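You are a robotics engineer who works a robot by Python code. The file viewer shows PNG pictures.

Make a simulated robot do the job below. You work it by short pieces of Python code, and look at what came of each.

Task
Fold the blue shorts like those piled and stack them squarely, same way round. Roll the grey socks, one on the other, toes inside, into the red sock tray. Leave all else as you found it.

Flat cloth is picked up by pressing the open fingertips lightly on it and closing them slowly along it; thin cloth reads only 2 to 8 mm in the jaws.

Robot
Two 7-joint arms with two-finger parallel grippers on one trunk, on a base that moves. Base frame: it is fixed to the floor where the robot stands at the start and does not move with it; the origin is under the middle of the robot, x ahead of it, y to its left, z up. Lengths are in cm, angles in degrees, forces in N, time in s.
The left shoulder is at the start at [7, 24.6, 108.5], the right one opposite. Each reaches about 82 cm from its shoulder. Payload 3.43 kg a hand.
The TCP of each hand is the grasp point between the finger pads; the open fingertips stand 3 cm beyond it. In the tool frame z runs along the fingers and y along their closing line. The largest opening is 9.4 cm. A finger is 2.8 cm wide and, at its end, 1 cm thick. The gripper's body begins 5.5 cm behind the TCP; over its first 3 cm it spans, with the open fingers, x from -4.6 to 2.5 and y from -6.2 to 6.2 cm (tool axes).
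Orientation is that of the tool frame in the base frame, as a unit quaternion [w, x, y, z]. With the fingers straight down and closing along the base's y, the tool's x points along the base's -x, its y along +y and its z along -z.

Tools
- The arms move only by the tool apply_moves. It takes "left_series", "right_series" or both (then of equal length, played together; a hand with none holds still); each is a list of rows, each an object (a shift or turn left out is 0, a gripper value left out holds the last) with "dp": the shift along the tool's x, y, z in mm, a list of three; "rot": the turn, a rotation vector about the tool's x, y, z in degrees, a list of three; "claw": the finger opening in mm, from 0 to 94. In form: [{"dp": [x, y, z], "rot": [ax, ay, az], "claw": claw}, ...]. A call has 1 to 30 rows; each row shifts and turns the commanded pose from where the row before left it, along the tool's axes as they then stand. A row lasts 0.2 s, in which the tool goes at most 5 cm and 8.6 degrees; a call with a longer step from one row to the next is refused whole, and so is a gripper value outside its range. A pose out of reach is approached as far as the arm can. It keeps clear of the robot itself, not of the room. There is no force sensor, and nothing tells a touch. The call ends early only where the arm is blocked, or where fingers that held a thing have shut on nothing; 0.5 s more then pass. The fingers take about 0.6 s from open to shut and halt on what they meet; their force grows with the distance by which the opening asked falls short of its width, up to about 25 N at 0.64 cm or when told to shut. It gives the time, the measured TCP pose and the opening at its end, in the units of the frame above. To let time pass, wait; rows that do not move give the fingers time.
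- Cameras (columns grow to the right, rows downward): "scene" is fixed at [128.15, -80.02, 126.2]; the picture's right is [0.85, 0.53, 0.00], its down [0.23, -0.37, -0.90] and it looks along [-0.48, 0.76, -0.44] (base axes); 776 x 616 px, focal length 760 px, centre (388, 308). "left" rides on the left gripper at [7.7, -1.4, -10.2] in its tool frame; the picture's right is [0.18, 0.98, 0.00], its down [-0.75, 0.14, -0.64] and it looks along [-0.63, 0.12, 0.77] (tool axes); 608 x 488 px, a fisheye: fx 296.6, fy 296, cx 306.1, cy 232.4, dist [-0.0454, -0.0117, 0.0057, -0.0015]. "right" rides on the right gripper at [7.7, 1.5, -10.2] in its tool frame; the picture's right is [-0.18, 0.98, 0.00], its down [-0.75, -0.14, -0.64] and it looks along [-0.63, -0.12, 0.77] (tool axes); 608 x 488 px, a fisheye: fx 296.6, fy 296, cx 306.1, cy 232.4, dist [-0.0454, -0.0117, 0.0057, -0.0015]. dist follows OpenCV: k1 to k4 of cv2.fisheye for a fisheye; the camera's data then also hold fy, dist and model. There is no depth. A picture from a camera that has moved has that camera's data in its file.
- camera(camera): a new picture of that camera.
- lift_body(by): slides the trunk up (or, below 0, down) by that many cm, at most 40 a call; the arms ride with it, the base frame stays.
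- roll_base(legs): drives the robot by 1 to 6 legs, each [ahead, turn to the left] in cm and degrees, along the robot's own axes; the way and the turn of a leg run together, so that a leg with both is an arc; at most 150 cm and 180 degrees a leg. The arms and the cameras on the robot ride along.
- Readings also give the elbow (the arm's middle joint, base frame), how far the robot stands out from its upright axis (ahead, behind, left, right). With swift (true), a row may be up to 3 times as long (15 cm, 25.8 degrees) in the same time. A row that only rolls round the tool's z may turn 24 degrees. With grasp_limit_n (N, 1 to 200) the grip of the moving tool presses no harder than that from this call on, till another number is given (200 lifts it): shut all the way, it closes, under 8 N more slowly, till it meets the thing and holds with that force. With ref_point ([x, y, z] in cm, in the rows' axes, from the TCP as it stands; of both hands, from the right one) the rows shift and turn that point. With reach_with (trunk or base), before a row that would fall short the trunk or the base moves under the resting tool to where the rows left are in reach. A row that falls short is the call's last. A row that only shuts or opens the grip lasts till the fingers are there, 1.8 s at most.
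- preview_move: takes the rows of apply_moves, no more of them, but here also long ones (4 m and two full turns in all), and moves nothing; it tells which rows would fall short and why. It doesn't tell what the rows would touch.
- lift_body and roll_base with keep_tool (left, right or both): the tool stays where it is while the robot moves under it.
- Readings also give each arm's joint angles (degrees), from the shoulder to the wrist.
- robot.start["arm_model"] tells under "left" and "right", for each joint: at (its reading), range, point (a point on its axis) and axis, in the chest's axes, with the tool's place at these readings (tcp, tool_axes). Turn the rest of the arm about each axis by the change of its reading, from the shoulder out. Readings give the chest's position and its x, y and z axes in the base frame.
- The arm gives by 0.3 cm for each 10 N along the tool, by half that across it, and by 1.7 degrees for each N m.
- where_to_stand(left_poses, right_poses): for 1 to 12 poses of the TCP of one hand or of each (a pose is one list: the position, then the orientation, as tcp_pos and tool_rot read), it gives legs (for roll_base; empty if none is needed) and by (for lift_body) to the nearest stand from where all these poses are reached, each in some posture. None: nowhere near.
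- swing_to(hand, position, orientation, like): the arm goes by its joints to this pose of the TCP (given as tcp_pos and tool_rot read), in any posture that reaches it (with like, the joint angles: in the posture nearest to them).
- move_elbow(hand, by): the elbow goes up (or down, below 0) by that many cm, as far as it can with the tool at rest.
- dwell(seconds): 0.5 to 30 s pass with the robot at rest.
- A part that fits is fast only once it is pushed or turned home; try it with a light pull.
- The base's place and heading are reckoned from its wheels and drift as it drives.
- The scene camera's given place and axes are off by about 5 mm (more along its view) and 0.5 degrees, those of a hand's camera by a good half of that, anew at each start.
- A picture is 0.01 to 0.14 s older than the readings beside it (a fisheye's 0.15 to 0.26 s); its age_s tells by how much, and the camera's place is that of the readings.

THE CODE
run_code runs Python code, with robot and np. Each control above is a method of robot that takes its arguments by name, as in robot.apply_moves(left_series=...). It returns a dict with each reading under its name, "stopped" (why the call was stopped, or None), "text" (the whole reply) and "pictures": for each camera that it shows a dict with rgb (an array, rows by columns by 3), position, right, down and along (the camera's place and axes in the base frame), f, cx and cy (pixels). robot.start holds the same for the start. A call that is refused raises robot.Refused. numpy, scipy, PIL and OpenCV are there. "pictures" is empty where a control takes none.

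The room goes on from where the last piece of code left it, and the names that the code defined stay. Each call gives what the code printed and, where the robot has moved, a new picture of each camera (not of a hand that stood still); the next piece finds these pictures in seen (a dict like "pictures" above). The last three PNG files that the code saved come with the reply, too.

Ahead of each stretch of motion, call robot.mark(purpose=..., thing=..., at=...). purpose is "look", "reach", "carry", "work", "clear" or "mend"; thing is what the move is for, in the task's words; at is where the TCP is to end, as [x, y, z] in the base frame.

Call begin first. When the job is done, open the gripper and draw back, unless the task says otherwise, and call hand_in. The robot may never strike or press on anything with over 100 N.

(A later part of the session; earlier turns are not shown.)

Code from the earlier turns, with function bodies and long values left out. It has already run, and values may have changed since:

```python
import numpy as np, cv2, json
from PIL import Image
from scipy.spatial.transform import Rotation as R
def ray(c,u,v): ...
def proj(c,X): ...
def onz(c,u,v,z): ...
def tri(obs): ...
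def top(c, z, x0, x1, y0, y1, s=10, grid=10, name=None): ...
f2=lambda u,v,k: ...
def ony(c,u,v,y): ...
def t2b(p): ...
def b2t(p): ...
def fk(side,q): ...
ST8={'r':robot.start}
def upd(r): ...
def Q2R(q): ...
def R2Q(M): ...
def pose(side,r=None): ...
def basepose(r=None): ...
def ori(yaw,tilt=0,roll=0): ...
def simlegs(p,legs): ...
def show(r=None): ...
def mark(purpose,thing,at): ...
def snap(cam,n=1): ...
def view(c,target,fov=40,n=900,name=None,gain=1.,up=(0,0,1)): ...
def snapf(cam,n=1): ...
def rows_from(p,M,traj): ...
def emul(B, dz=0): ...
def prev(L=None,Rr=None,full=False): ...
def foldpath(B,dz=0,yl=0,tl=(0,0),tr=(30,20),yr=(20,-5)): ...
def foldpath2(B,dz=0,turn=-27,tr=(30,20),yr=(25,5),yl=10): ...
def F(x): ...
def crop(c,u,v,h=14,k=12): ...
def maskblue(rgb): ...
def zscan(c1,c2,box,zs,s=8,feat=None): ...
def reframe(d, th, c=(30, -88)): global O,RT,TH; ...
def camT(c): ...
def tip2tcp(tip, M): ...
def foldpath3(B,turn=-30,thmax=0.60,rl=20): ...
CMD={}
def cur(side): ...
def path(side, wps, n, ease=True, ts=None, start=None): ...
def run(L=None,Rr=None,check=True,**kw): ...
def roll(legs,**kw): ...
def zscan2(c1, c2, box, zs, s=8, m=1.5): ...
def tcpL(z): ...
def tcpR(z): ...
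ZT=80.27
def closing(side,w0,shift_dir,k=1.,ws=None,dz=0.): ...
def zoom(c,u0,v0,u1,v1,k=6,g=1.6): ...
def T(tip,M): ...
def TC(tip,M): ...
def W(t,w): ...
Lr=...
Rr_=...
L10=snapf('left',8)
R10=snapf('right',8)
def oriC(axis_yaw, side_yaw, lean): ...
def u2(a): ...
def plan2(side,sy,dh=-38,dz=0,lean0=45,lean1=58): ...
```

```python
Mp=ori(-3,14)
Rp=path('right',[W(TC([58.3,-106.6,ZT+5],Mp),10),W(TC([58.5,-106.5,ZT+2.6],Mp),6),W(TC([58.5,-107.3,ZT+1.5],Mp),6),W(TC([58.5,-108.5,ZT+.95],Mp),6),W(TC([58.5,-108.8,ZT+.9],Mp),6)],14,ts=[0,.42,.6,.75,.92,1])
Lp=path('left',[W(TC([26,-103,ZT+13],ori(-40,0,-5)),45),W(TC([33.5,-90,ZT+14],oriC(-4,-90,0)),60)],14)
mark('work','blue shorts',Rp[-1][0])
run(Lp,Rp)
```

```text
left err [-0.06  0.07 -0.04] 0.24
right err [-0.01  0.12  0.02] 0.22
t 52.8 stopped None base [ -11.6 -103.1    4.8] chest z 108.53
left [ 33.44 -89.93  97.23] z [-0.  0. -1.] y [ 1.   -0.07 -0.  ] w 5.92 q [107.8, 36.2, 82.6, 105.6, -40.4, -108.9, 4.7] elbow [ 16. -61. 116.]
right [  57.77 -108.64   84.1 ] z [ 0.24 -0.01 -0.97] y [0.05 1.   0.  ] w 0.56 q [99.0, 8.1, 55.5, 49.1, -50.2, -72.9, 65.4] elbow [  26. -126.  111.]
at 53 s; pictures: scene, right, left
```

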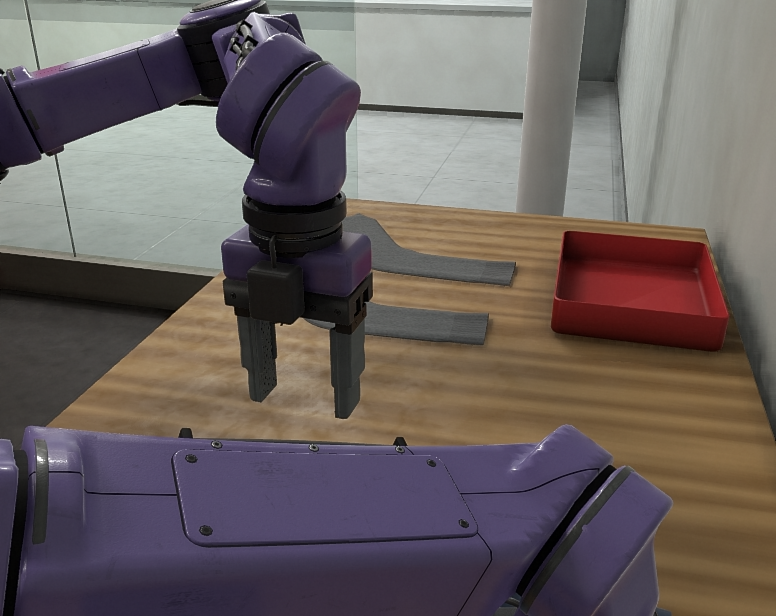

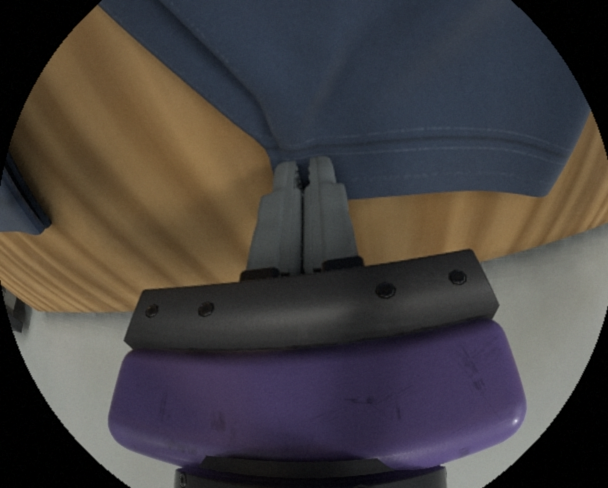

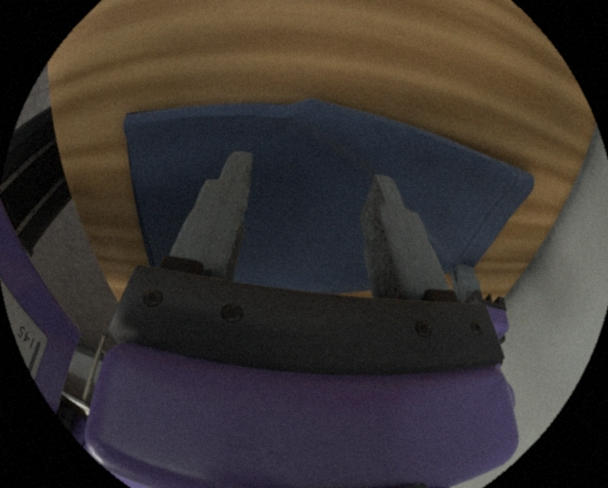

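```python
Rp=path('right',[W(TC([57,-109.3,ZT+5],ori(2,14)),12),W(TC([46,-113,ZT+12],ori(40,5)),40),W(TC([32.2,-113,ZT+14],oriC(-4,90,0)),60)],14)
mark('reach','blue shorts',Rp[-1][0])
run(None,Rp)
L11=snapf('left',8); R11=snapf('right',8)
def g(c,k): d=dict(c); d['rgb']=np.clip(c['rgb']*float(k),0,255).astype(np.uint8); return d
top(g(L11,1.8),80.8,5,70,-130,-75,16,grid=5,name='tl.png');top(g(R11,1.6),80.8,5,70,-130,-75,16,grid=5,name='tr.png');
```

```text
right err [-0.    0.07 -0.07] 0.16
t 56.1 stopped None base [ -11.6 -103.1    4.8] chest z 108.53
left [ 33.46 -89.96  97.23] z [-0.  0. -1.] y [ 1.   -0.07 -0.  ] w 5.92 q [107.8, 36.2, 82.6, 105.5, -40.4, -108.9, 4.8] elbow [ 16. -61. 116.]
right [  32.2  -112.93   97.2 ] z [ 0. -0. -1.] y [-1.    0.07 -0.  ] w 5.86 q [120.8, 44.2, 69.9, 115.8, -38.9, -99.7, 15.8] elbow [  19. -143.  119.]
at 56 s; pictures: scene, right, tl.png, tr.png
```

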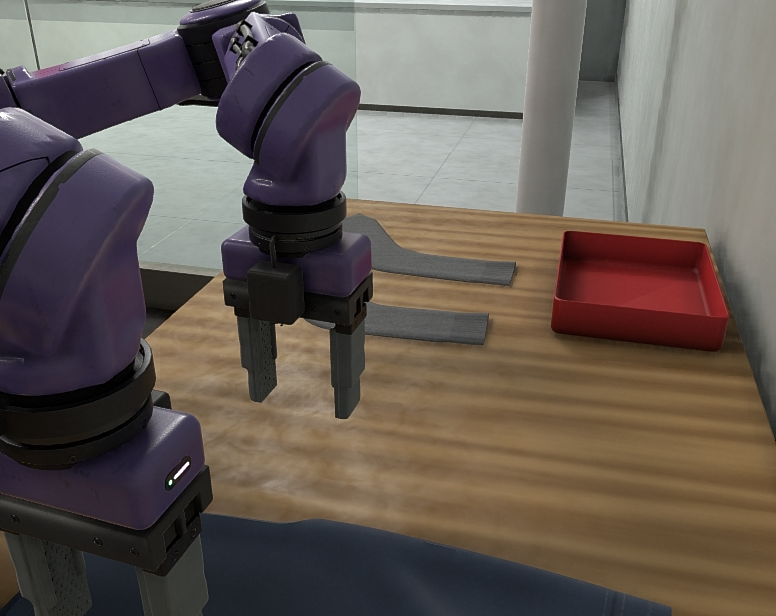

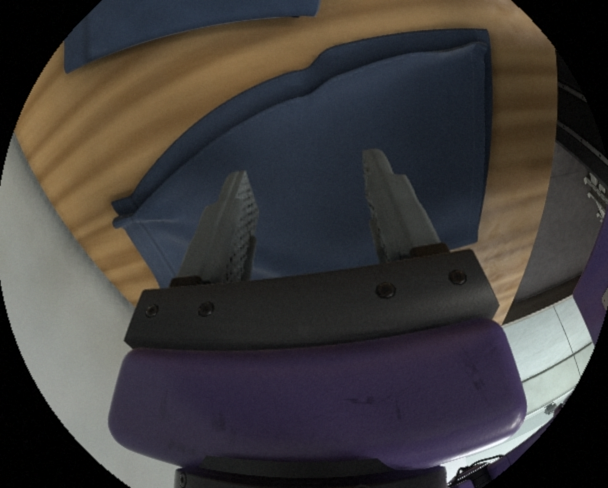

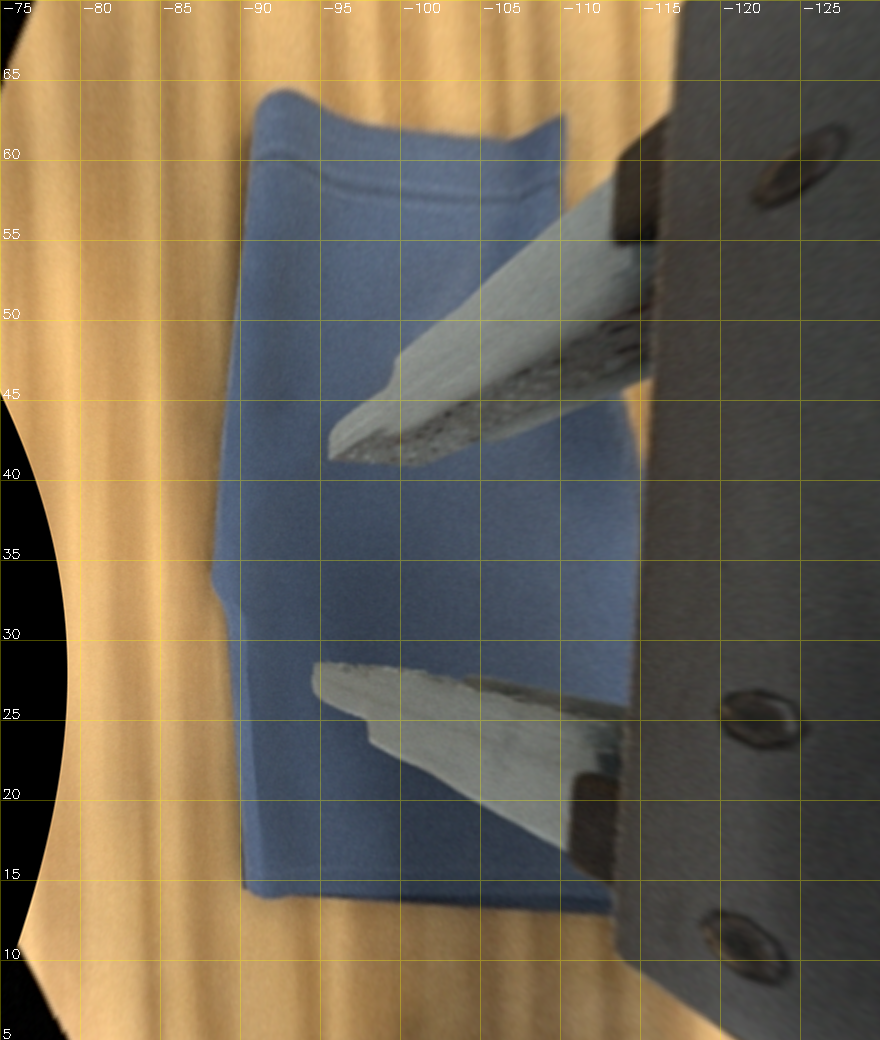

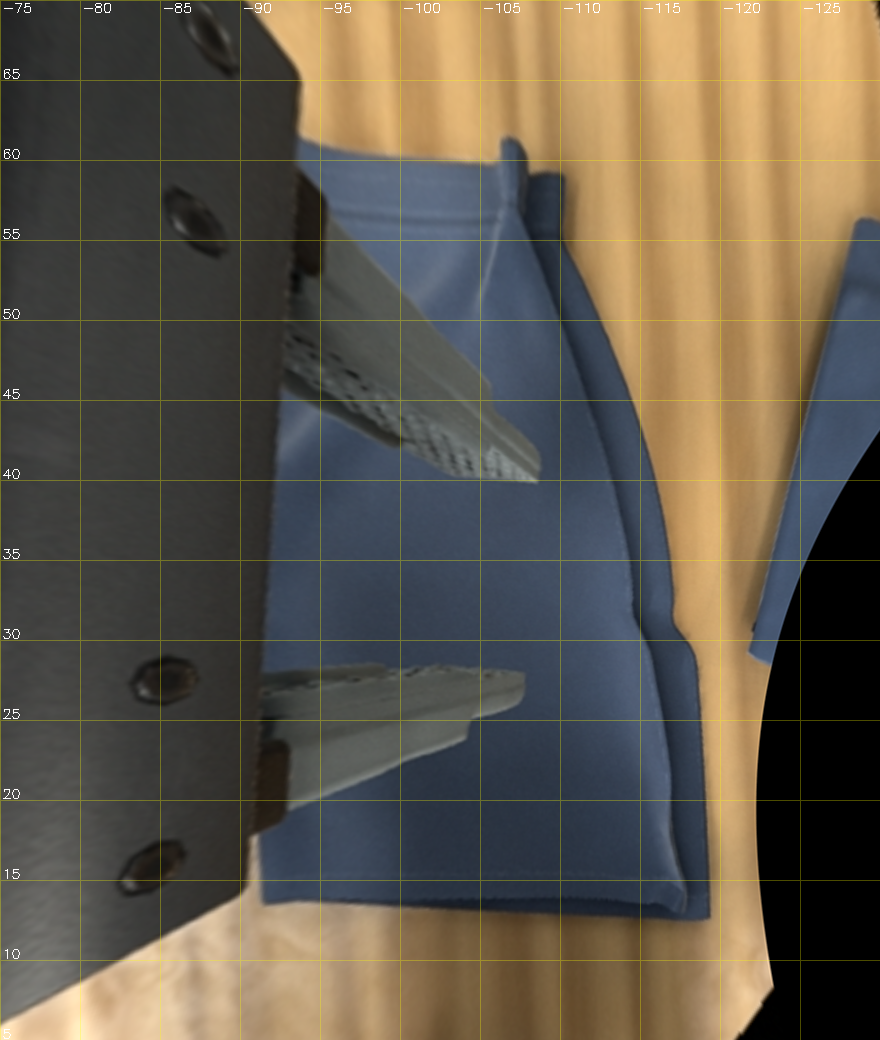

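```python
ML=oriC(-3.5,-90,0); MR=oriC(-3.5,90,0); gL=[34.1,-92.0]; gR=[32.85,-112.7]
def touch(G,z0,zmin,step=.3,thr=.15):
    # G: side -> (xy, M); small steps down until the reading lags the order
    z={s:z0 for s in G}; done={s:False for s in G}
    e0={s:-0.07 for s in G}
    while True:
        for s in G:
            e=(pose(s)[0]-CMD[s][0])[2]-e0[s]; print('   ',s,'z',round(z[s],2),'lag',round(e,2))
            done[s]=e>thr or z[s]<=zmin+1e-6
        if all(done.values()): return z
        for s in G:
            if not done[s]: z[s]=max(z[s]-step,zmin)
        a={s+'_series':rows_from(*cur(s),[T([*G[s][0],z[s]],G[s][1])]) for s in G}
        upd(robot.apply_moves(**a))
        for s in G: CMD[s]=T([*G[s][0],z[s]],G[s][1])[:2]
mark('reach','blue shorts',[*gL,ZT+3.2])
run(path('left',[W(T([*gL,ZT+.3],ML),56)],9),path('right',[W(T([*gR,ZT+.3],MR),56)],9))
touch({'left':(gL,ML),'right':(gR,MR)},ZT+.3,ZT-.3,step=.25)
```

```text
left err [-0.05  0.03  0.06] 0.19
right err [0.   0.04 0.03] 0.26
t 58.5 stopped None base [ -11.6 -103.1    4.8] chest z 108.51
left [ 34.05 -91.97  83.63] z [-0. -0. -1.] y [ 1.   -0.06 -0.  ] w 5.62 q [92.0, 32.1, 78.4, 103.4, -62.1, -94.8, 1.6] elbow [ 18. -63. 109.]
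right [  32.85 -112.66   83.6 ] z [-0. -0. -1.] y [-1.    0.06  0.  ] w 5.56 q [103.4, 42.1, 65.7, 114.6, -62.0, -85.9, 13.1] elbow [  22. -143.  113.]
    left z 80.57 lag 0.13
    right z 80.57 lag 0.1
    left z 80.32 lag 0.24
    right z 80.32 lag 0.28
at 59 s; pictures: scene, right, left
```

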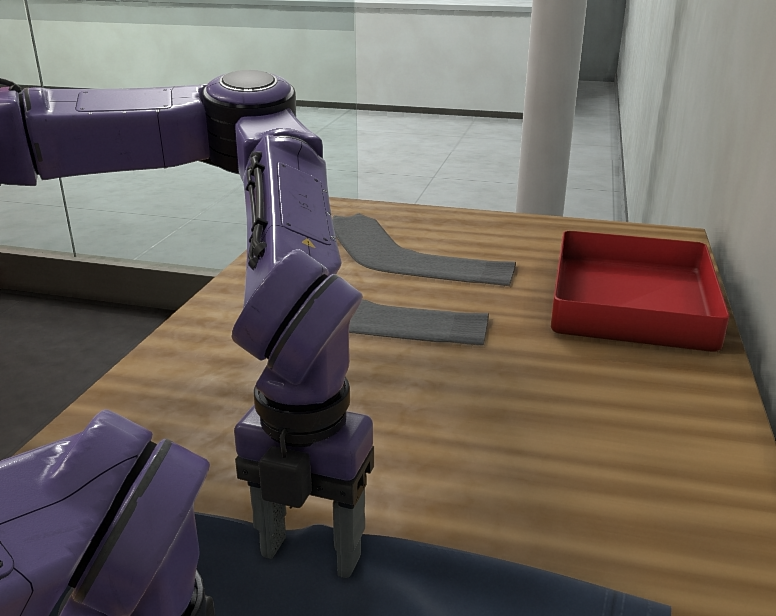

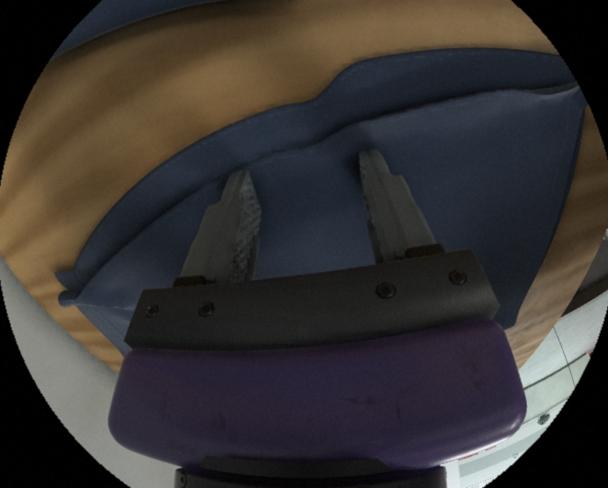

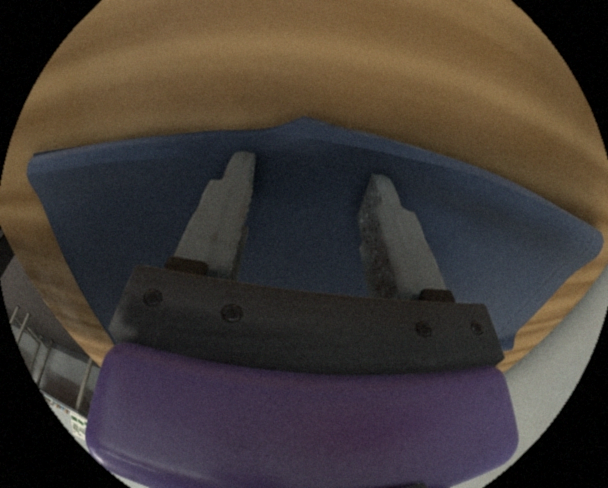

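```python
mark('work','blue shorts',cur('left')[0])
r=run(closing('left',56,[0,0,0],ws=[51,46,41,36,31,26,21,16,11,0,0,0]),closing('right',56,[0,0,0],ws=[51,46,41,36,31,26,21,16,11,0,0,0]),check=False)
L12=snapf('left',6); R12=snapf('right',6)
Image.fromarray(np.vstack([zoom(L12,200,80,420,210,6,2.5),zoom(R12,200,70,420,200,6,2.5)])).save('c.png')
```

```text
left err [-0.1   0.03  0.21] 0.26
right err [-0.07  0.09  0.26] 0.34
t 62.8 stopped None base [ -11.6 -103.1    4.8] chest z 108.51
left [ 34.   -91.97  83.53] z [-0. -0. -1.] y [ 1.   -0.06 -0.  ] w 1.1 q [92.2, 32.0, 77.9, 103.2, -62.1, -94.4, 1.3] elbow [ 18. -63. 109.]
right [  32.78 -112.61   83.58] z [ 0.    0.01 -1.  ] y [-1.    0.06 -0.  ] w 1.12 q [103.3, 42.3, 65.7, 114.8, -62.4, -85.3, 12.7] elbow [  21. -143.  113.]
at 63 s; pictures: scene, right, left, c.png
```

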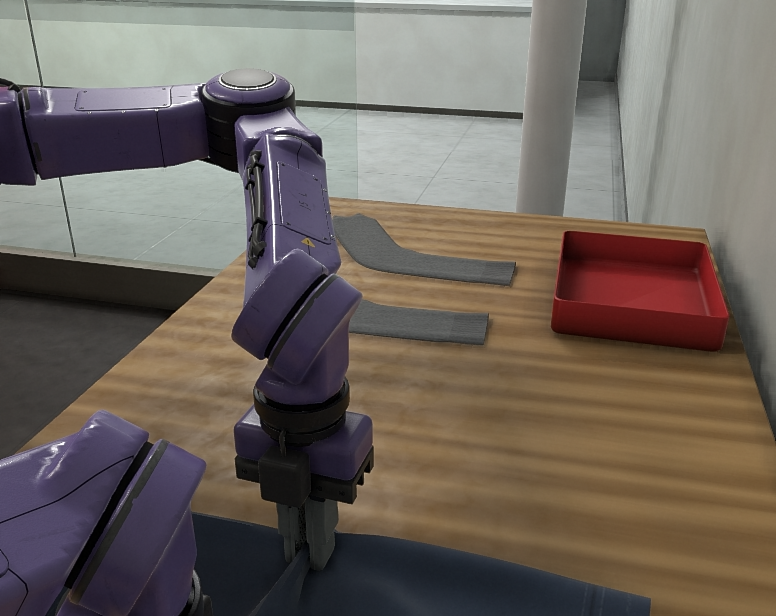

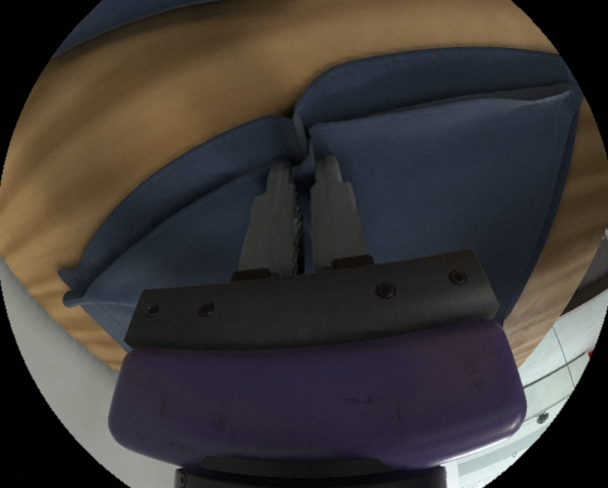

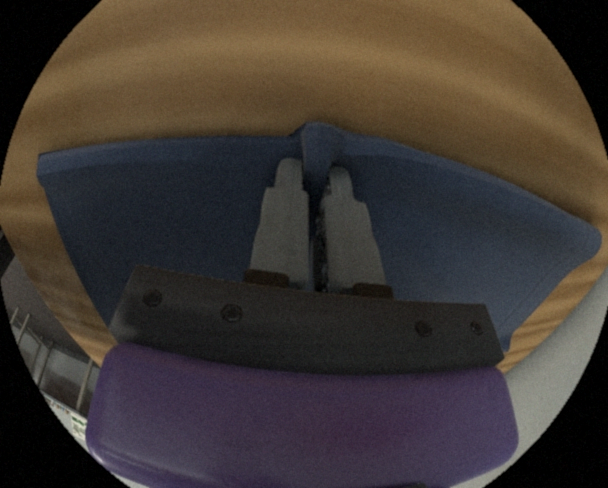

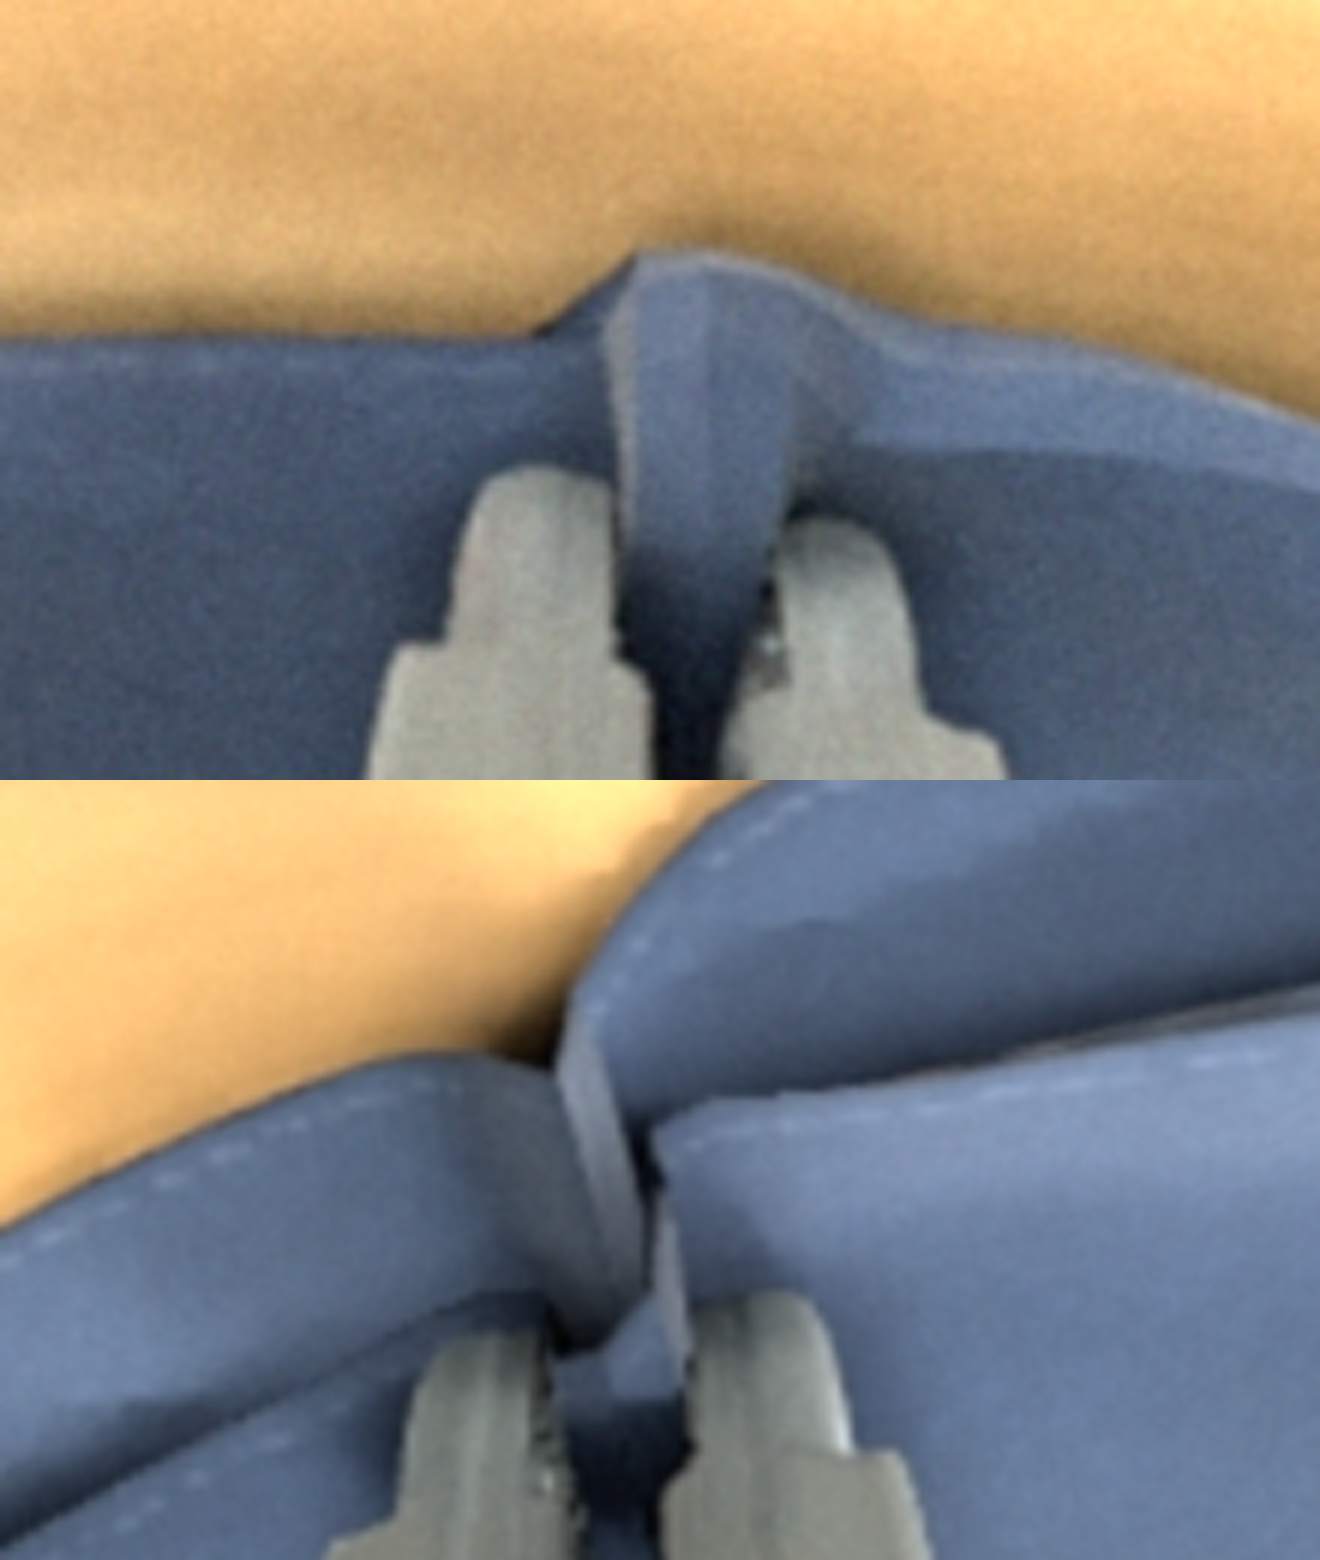

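```python
HS=np.linalg.norm(np.array(gL)-np.array(gR))/2; print(HS)
def pair(c,yaw,lean,hs=None):
    hs=hs or HS; c=np.array(c,float)
    return TC(c+hs*u2(yaw+90),oriC(yaw,-90,lean)),TC(c-hs*u2(yaw+90),oriC(yaw,90,lean))
def pairpath(wps,n,ts=None,ease=True):
    ps=[pair(*w) for w in wps]
    if ts is None:
        c0=(cur('left')[0]+cur('right')[0])/2; cs=[c0]+[(a[0]+b[0])/2 for a,b in ps]
        ts=np.r_[0,np.cumsum(np.linalg.norm(np.diff(cs,axis=0),axis=1))]
    return path('left',[p[0] for p in ps],n,ease,ts),path('right',[p[1] for p in ps],n,ease,ts)
c0=(np.array(gL)+gR)/2
A,Bq=pairpath([([c0[0]+.3,c0[1],ZT+8],-3.5,2),([c0[0]+3,c0[1]-.2,ZT+20],-3.5,12),([c0[0]+6,c0[1]-.4,ZT+30.5],-3.5,25)],18)
mark('carry','blue shorts',A[-1][0])
run(A,Bq)
```

```text
10.368853601049638
left err [ 0.01  0.02 -0.11] 0.1
right err [ 0.07  0.07 -0.11] 0.28
t 67.0 stopped None base [ -11.6 -103.1    4.8] chest z 108.61
left [ 38.86 -92.3  113.38] z [ 0.42 -0.02 -0.91] y [ 0.91 -0.06  0.42] w 1.07 q [120.1, 31.4, 91.4, 97.8, -48.0, -110.2, 4.9] elbow [ 15. -64. 122.]
right [  37.65 -112.96  113.38] z [ 0.42 -0.02 -0.91] y [-0.91  0.05 -0.42] w 1.05 q [134.8, 41.5, 77.2, 107.8, -42.1, -108.3, 16.1] elbow [  16. -143.  125.]
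at 67 s; pictures: scene, right, left
```

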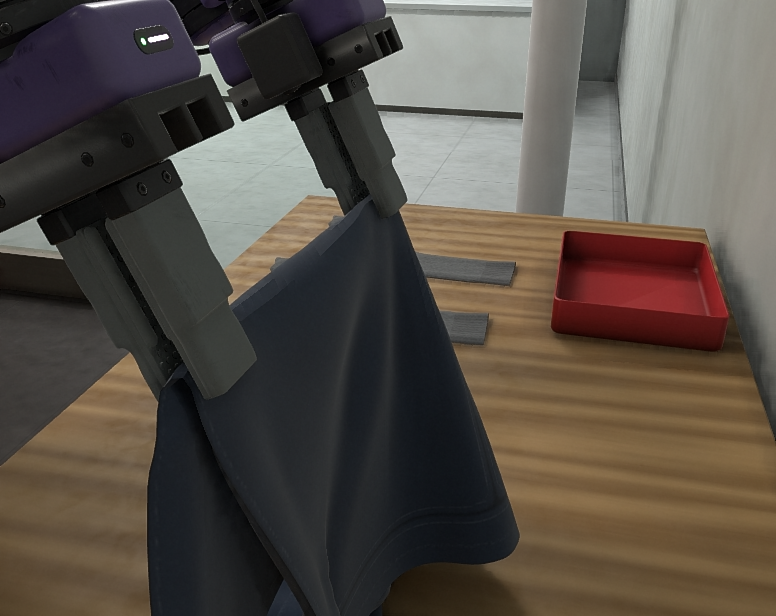

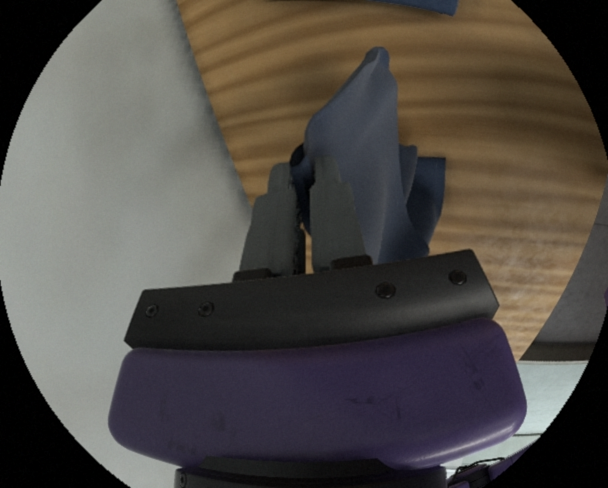

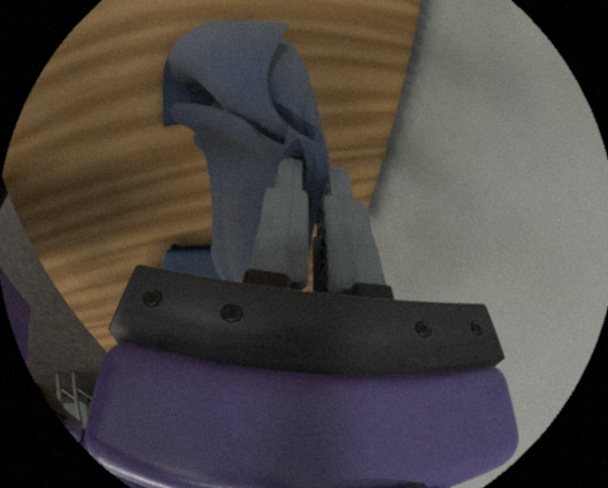

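```python
L13=snapf('left',8); R13=snapf('right',8); S13=snapf('scene',4)
Image.fromarray(zoom(L13,130,0,370,300,4,2.3)).save('c.png')
Image.fromarray(zoom(R13,260,20,480,280,4,2.3)).save('c2.png')
Image.fromarray(zoom(S13,120,170,560,616,2.5,3)).save('c3.png')
```

```text
at 70 s; pictures: c.png, c2.png, c3.png
```

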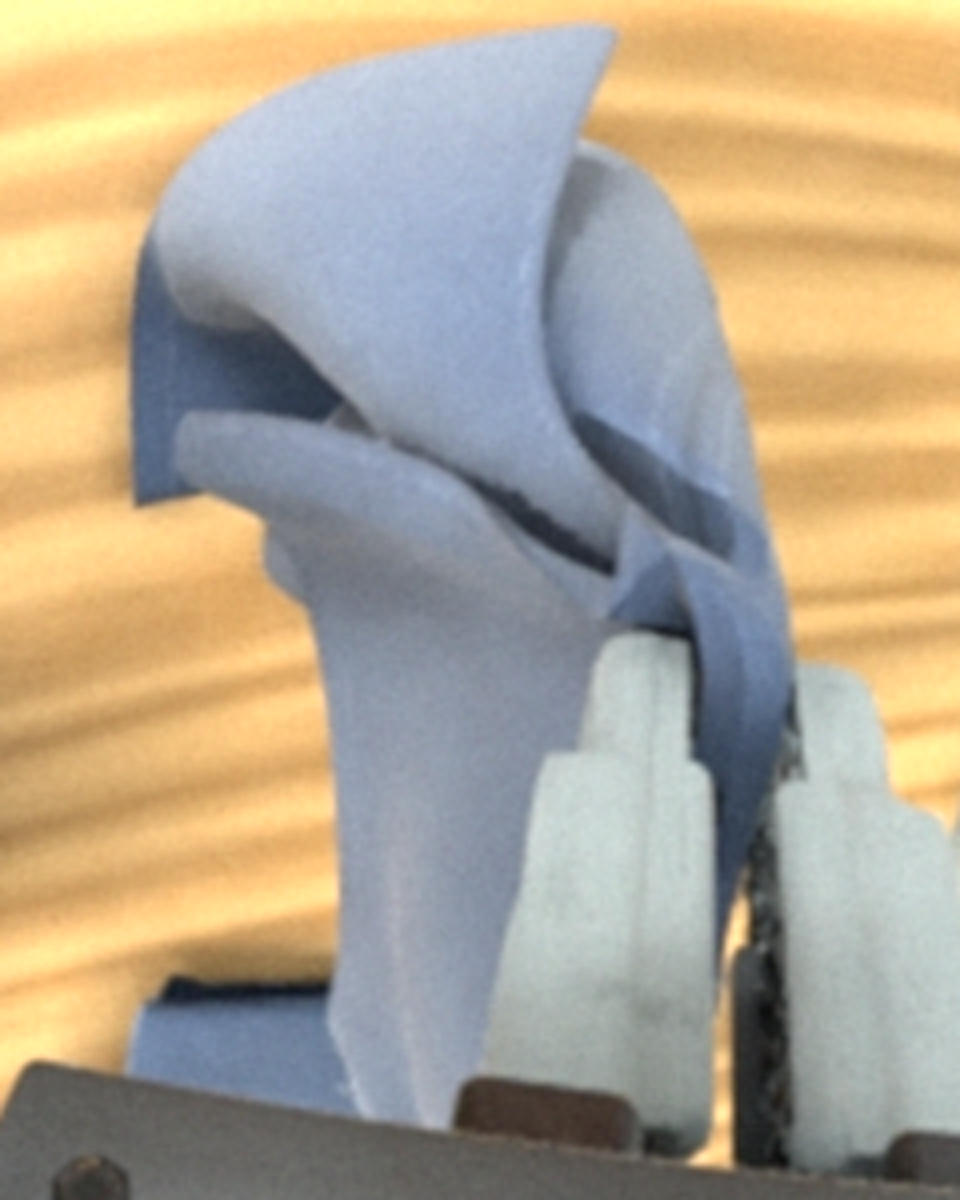

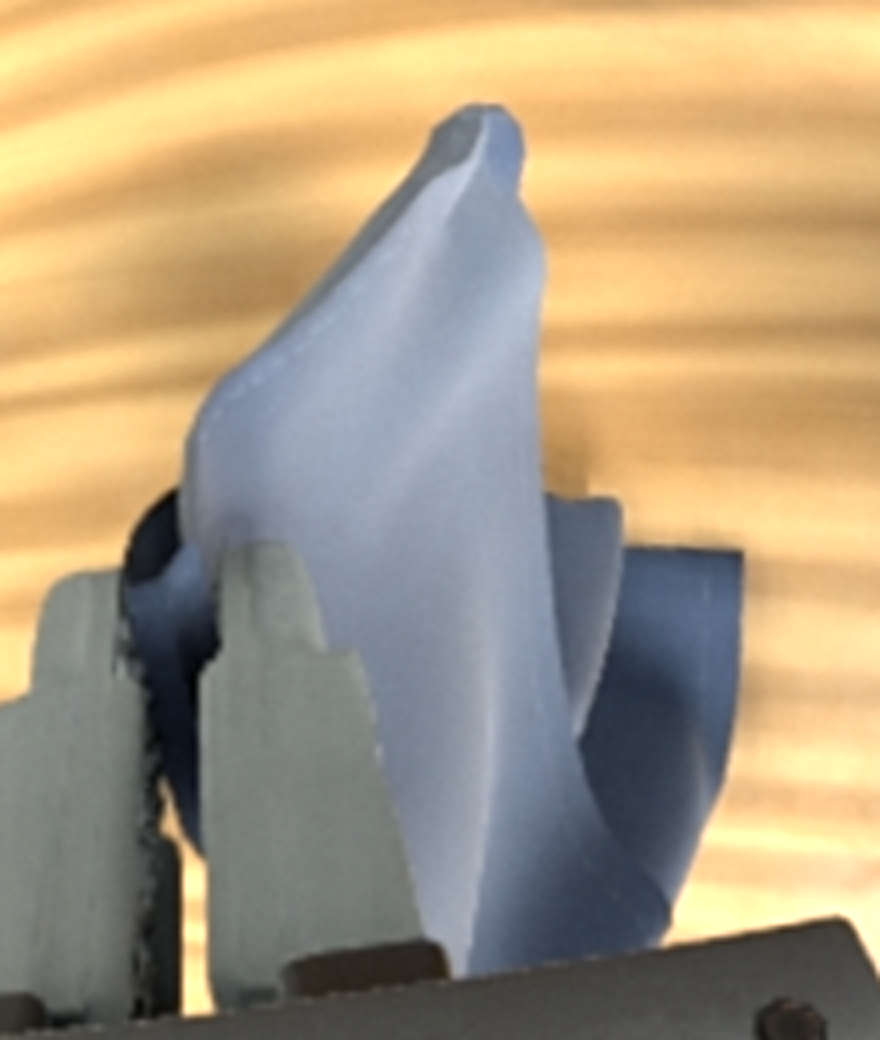

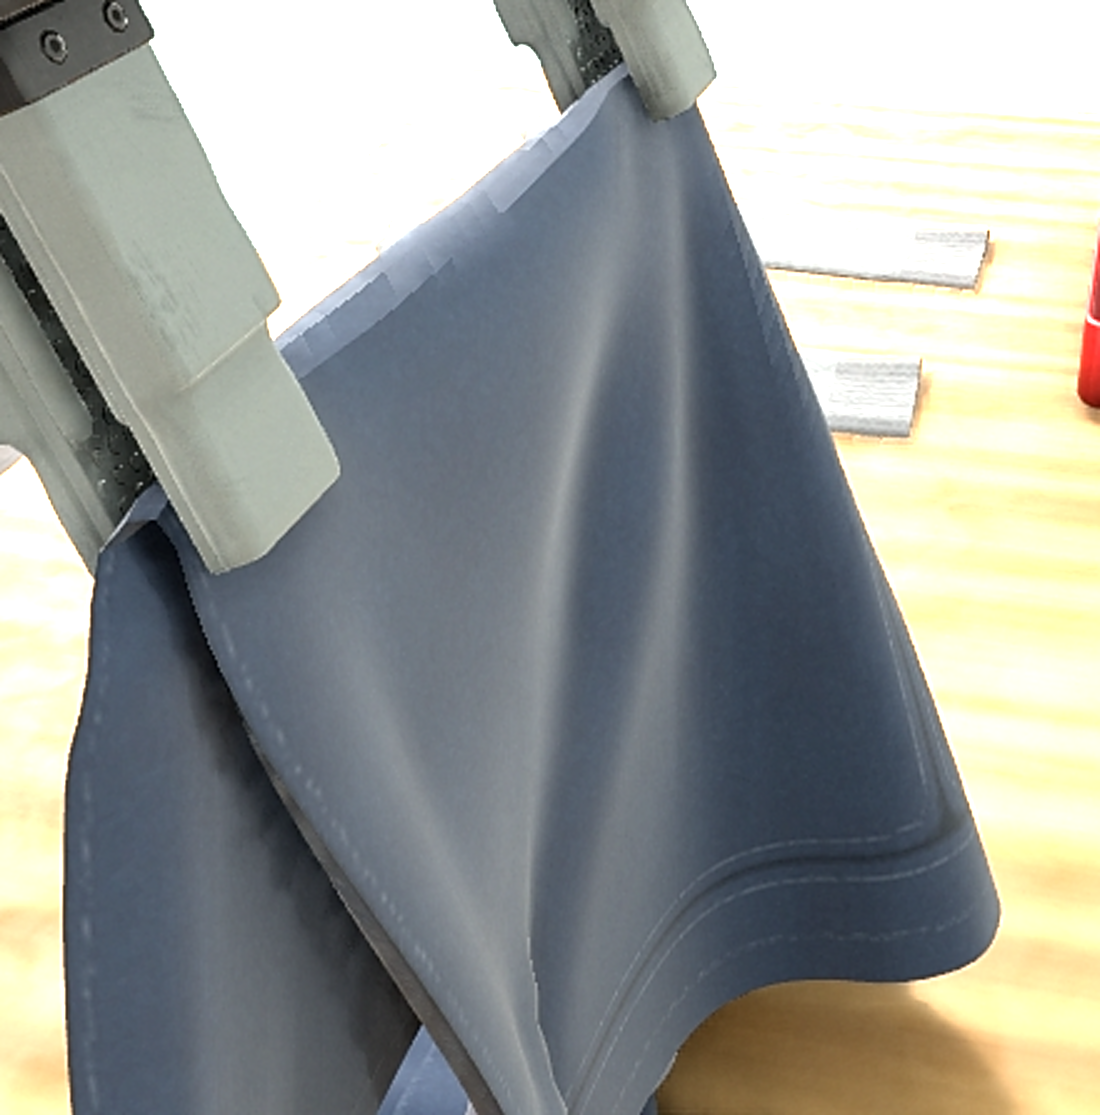

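```python
print('dark corner',tri([(L13,163.7,126.2),(R13,446.2,157)]))
for z in (84,86,88,92,95): print(z,'Lcam tip',onz(L13,284,7,z).round(1),'dark',onz(L13,163.7,126.2,z).round(1),'Rcam tip',onz(R13,381,46,z).round(1),'R dark',onz(R13,446,157,z).round(1),'R mid',onz(R13,415,145,z).round(1))
print('waist left',tri([(S13,519,540),(L13,277,36)]))
L14=snap('left',2); R14=snap('right',2); S14=snap('scene',1)
Image.fromarray(np.hstack([zoom(L14,130,0,370,300,3,2.3),zoom(R14,260,0,500,300,3,2.3)])).save('c.png')
print(L13['position'],R13['position'])
```

```text
dark corner (array([ 32.51, -99.64,  79.73]), array([0.09, 0.09]))
84 Lcam tip [ 47.8 -82.   84. ] dark [ 32.5 -98.1  84. ] Rcam tip [  39.6 -117.6   84. ] R dark [  32.5 -101.7   84. ] R mid [  37.  -103.3   84. ]
86 Lcam tip [ 47.  -82.1  86. ] dark [ 32.6 -97.4  86. ] Rcam tip [  39.2 -117.7   86. ] R dark [  32.5 -102.7   86. ] R mid [  36.7 -104.2   86. ]
88 Lcam tip [ 46.3 -82.2  88. ] dark [ 32.7 -96.6  88. ] Rcam tip [  38.8 -117.9   88. ] R dark [  32.4 -103.7   88. ] R mid [  36.4 -105.1   88. ]
92 Lcam tip [ 44.8 -82.5  92. ] dark [ 32.8 -95.2  92. ] Rcam tip [  38.  -118.2   92. ] R dark [  32.4 -105.7   92. ] R mid [  35.8 -106.9   92. ]
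95 Lcam tip [ 43.7 -82.7  95. ] dark [ 32.9 -94.1  95. ] Rcam tip [  37.3 -118.4   95. ] R dark [  32.3 -107.1   95. ] R mid [  35.4 -108.3   95. ]
waist left (array([ 49.47, -86.34,  80.39]), array([0.82, 0.82]))
[ 33.72785173 -84.29667011 122.07      ] [  31.68256103 -120.33070105  122.01      ]
at 70 s; pictures: c.png
```

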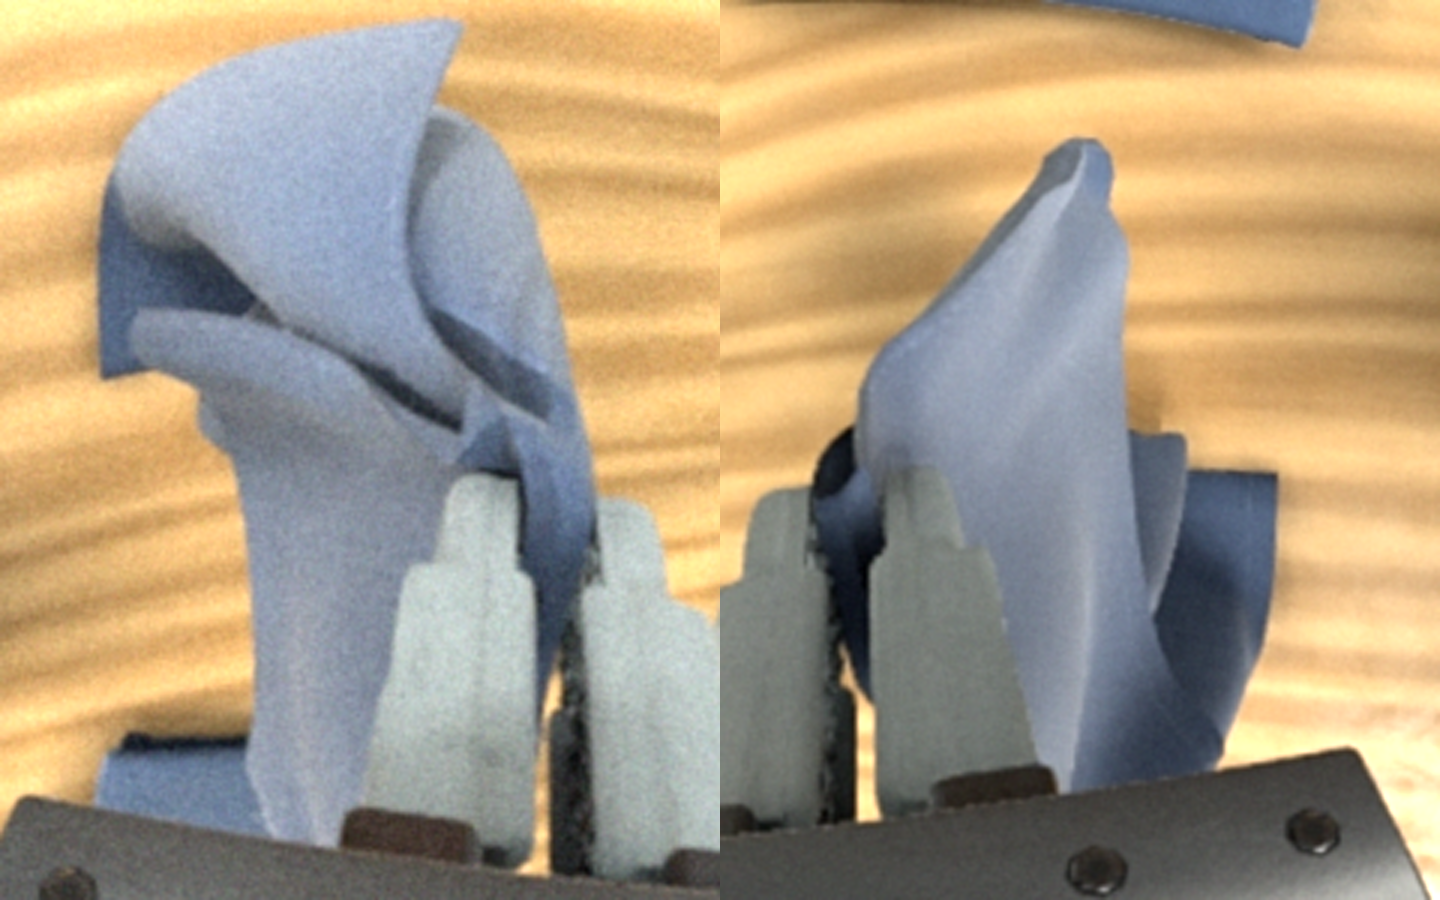

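```python
import time
A,Bq=pairpath([([49,-104,ZT+31],-3.5,32),([53,-104.5,ZT+27],-3.5,36),([41,-101,ZT+15],-3.5,42),([28,-97.5,ZT+5],-3.5,42),([24,-96.5,ZT+3.2],-3.5,42)],26)
mark('mend','blue shorts',A[-1][0])
run(A,Bq)
```

```text
NOT RUN: left hand would fall short: row 22, 23, 24, 25, 26 (row 22: joint 4 at its end (1 is at the shoulder); short by 1.7 cm and 0.0 degrees; the last pose is in reach with the trunk moved by 10.0 cm; with reach_with the robot looks for a place from which the rows are in reach)
at 70 s; pictures: scene
```

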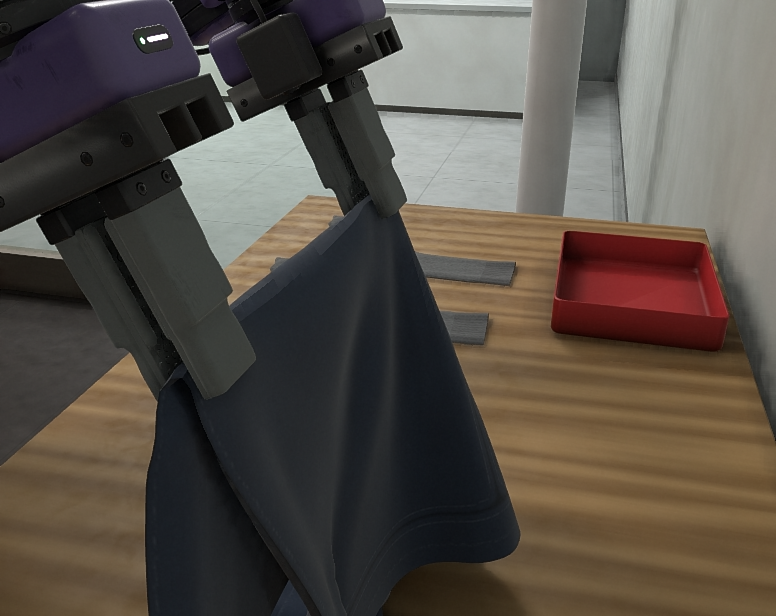

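```python
A,Bq=pairpath([([50,-104,ZT+31],-3.5,32),([54,-104.5,ZT+27],-3.5,36),([42,-101.5,ZT+15],-3.5,36),([30,-98.5,ZT+5],-3.5,28),([26,-97.5,ZT+3.0],-3.5,24)],26)
mark('mend','blue shorts',A[-1][0])
run(A,Bq)
```

```text
left err [-0.05  0.04  0.01] 0.28
right err [ 0.01  0.   -0.03] 0.21
t 75.2 stopped None base [ -11.6 -103.1    4.8] chest z 108.55
left [ 25.37 -87.04  86.02] z [ 0.4  -0.03 -0.91] y [ 0.91 -0.05  0.41] w 1.07 q [94.7, 55.3, 74.2, 141.9, -94.7, -91.5, 20.9] elbow [ 10. -54. 109.]
right [  24.16 -107.77   85.98] z [ 0.41 -0.02 -0.91] y [-0.91  0.06 -0.41] w 0.78 q [110.5, 30.6, 63.7, 138.6, -85.0, -92.1, 56.5] elbow [  23. -137.  116.]
at 75 s; pictures: scene, right, left
```

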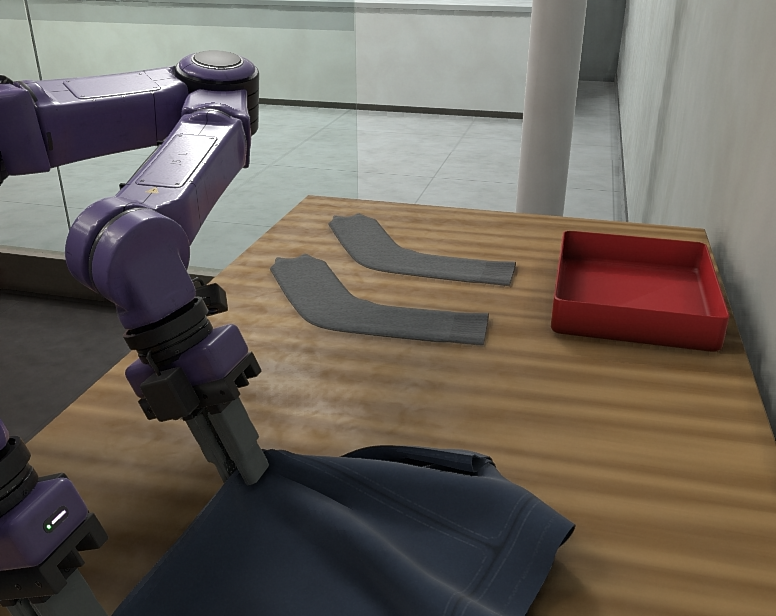

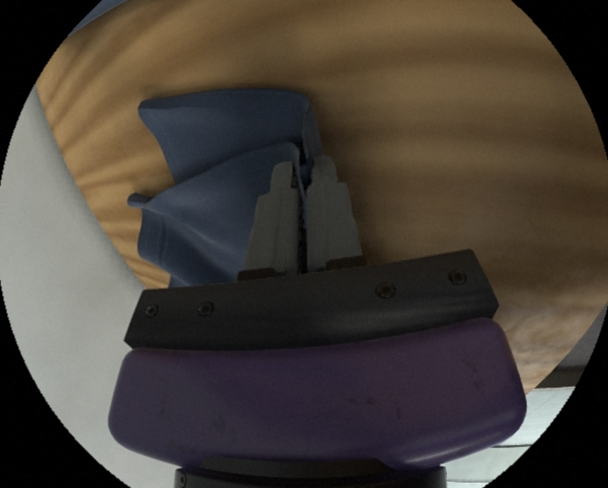

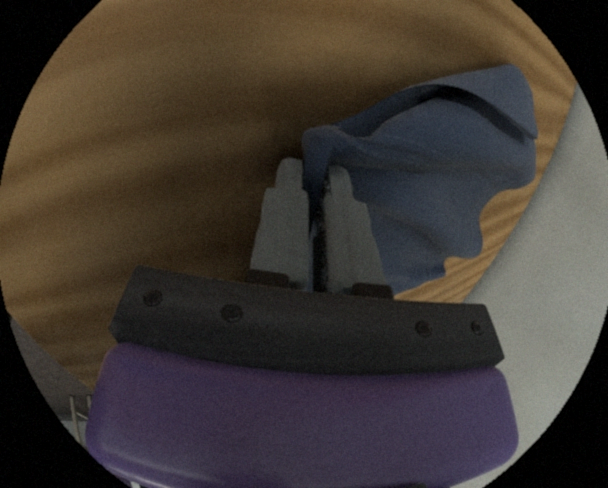

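```python
ST8['left_claw']=10.; ST8['right_claw']=8.
pl,Ml=cur('left'); pr,Mr=cur('right')
A=path('left',[(pl+[0,0,.3],Ml,34),(pl+[-1,0,6],Ml,40),W(TC([33,-86,ZT+15],ori(-50,10)),45),W(TC([41,-86,ZT+17],ori(-10,20)),45)],20,ts=[0,.14,.32,.68,1])
Bq=path('right',[(pr+[0,0,.3],Mr,34),(pr+[-1,0,6],Mr,40),W(TC([33,-110,ZT+15],ori(50,10)),45),W(TC([41,-110,ZT+17],ori(15,20)),45)],20,ts=[0,.14,.32,.68,1])
mark('mend','blue shorts',A[-1][0])
run(A,Bq)
L15=snapf('left',6); R15=snapf('right',6); S15=snapf('scene',2)
top(g(L15,1.9),81.5,15,70,-130,-65,16,grid=5,name='tl.png');top(g(R15,1.8),81.5,15,70,-130,-65,16,grid=5,name='tr.png');
```

```text
NOT RUN: left hand would fall short: row 7 (row 7: joint 4 at its end (1 is at the shoulder); short by 2.1 cm and 0.0 degrees; another posture of the arm reaches the last pose; with reach_with the robot looks for a place from which the rows are in reach)
at 75 s; pictures: scene, tl.png, tr.png
```

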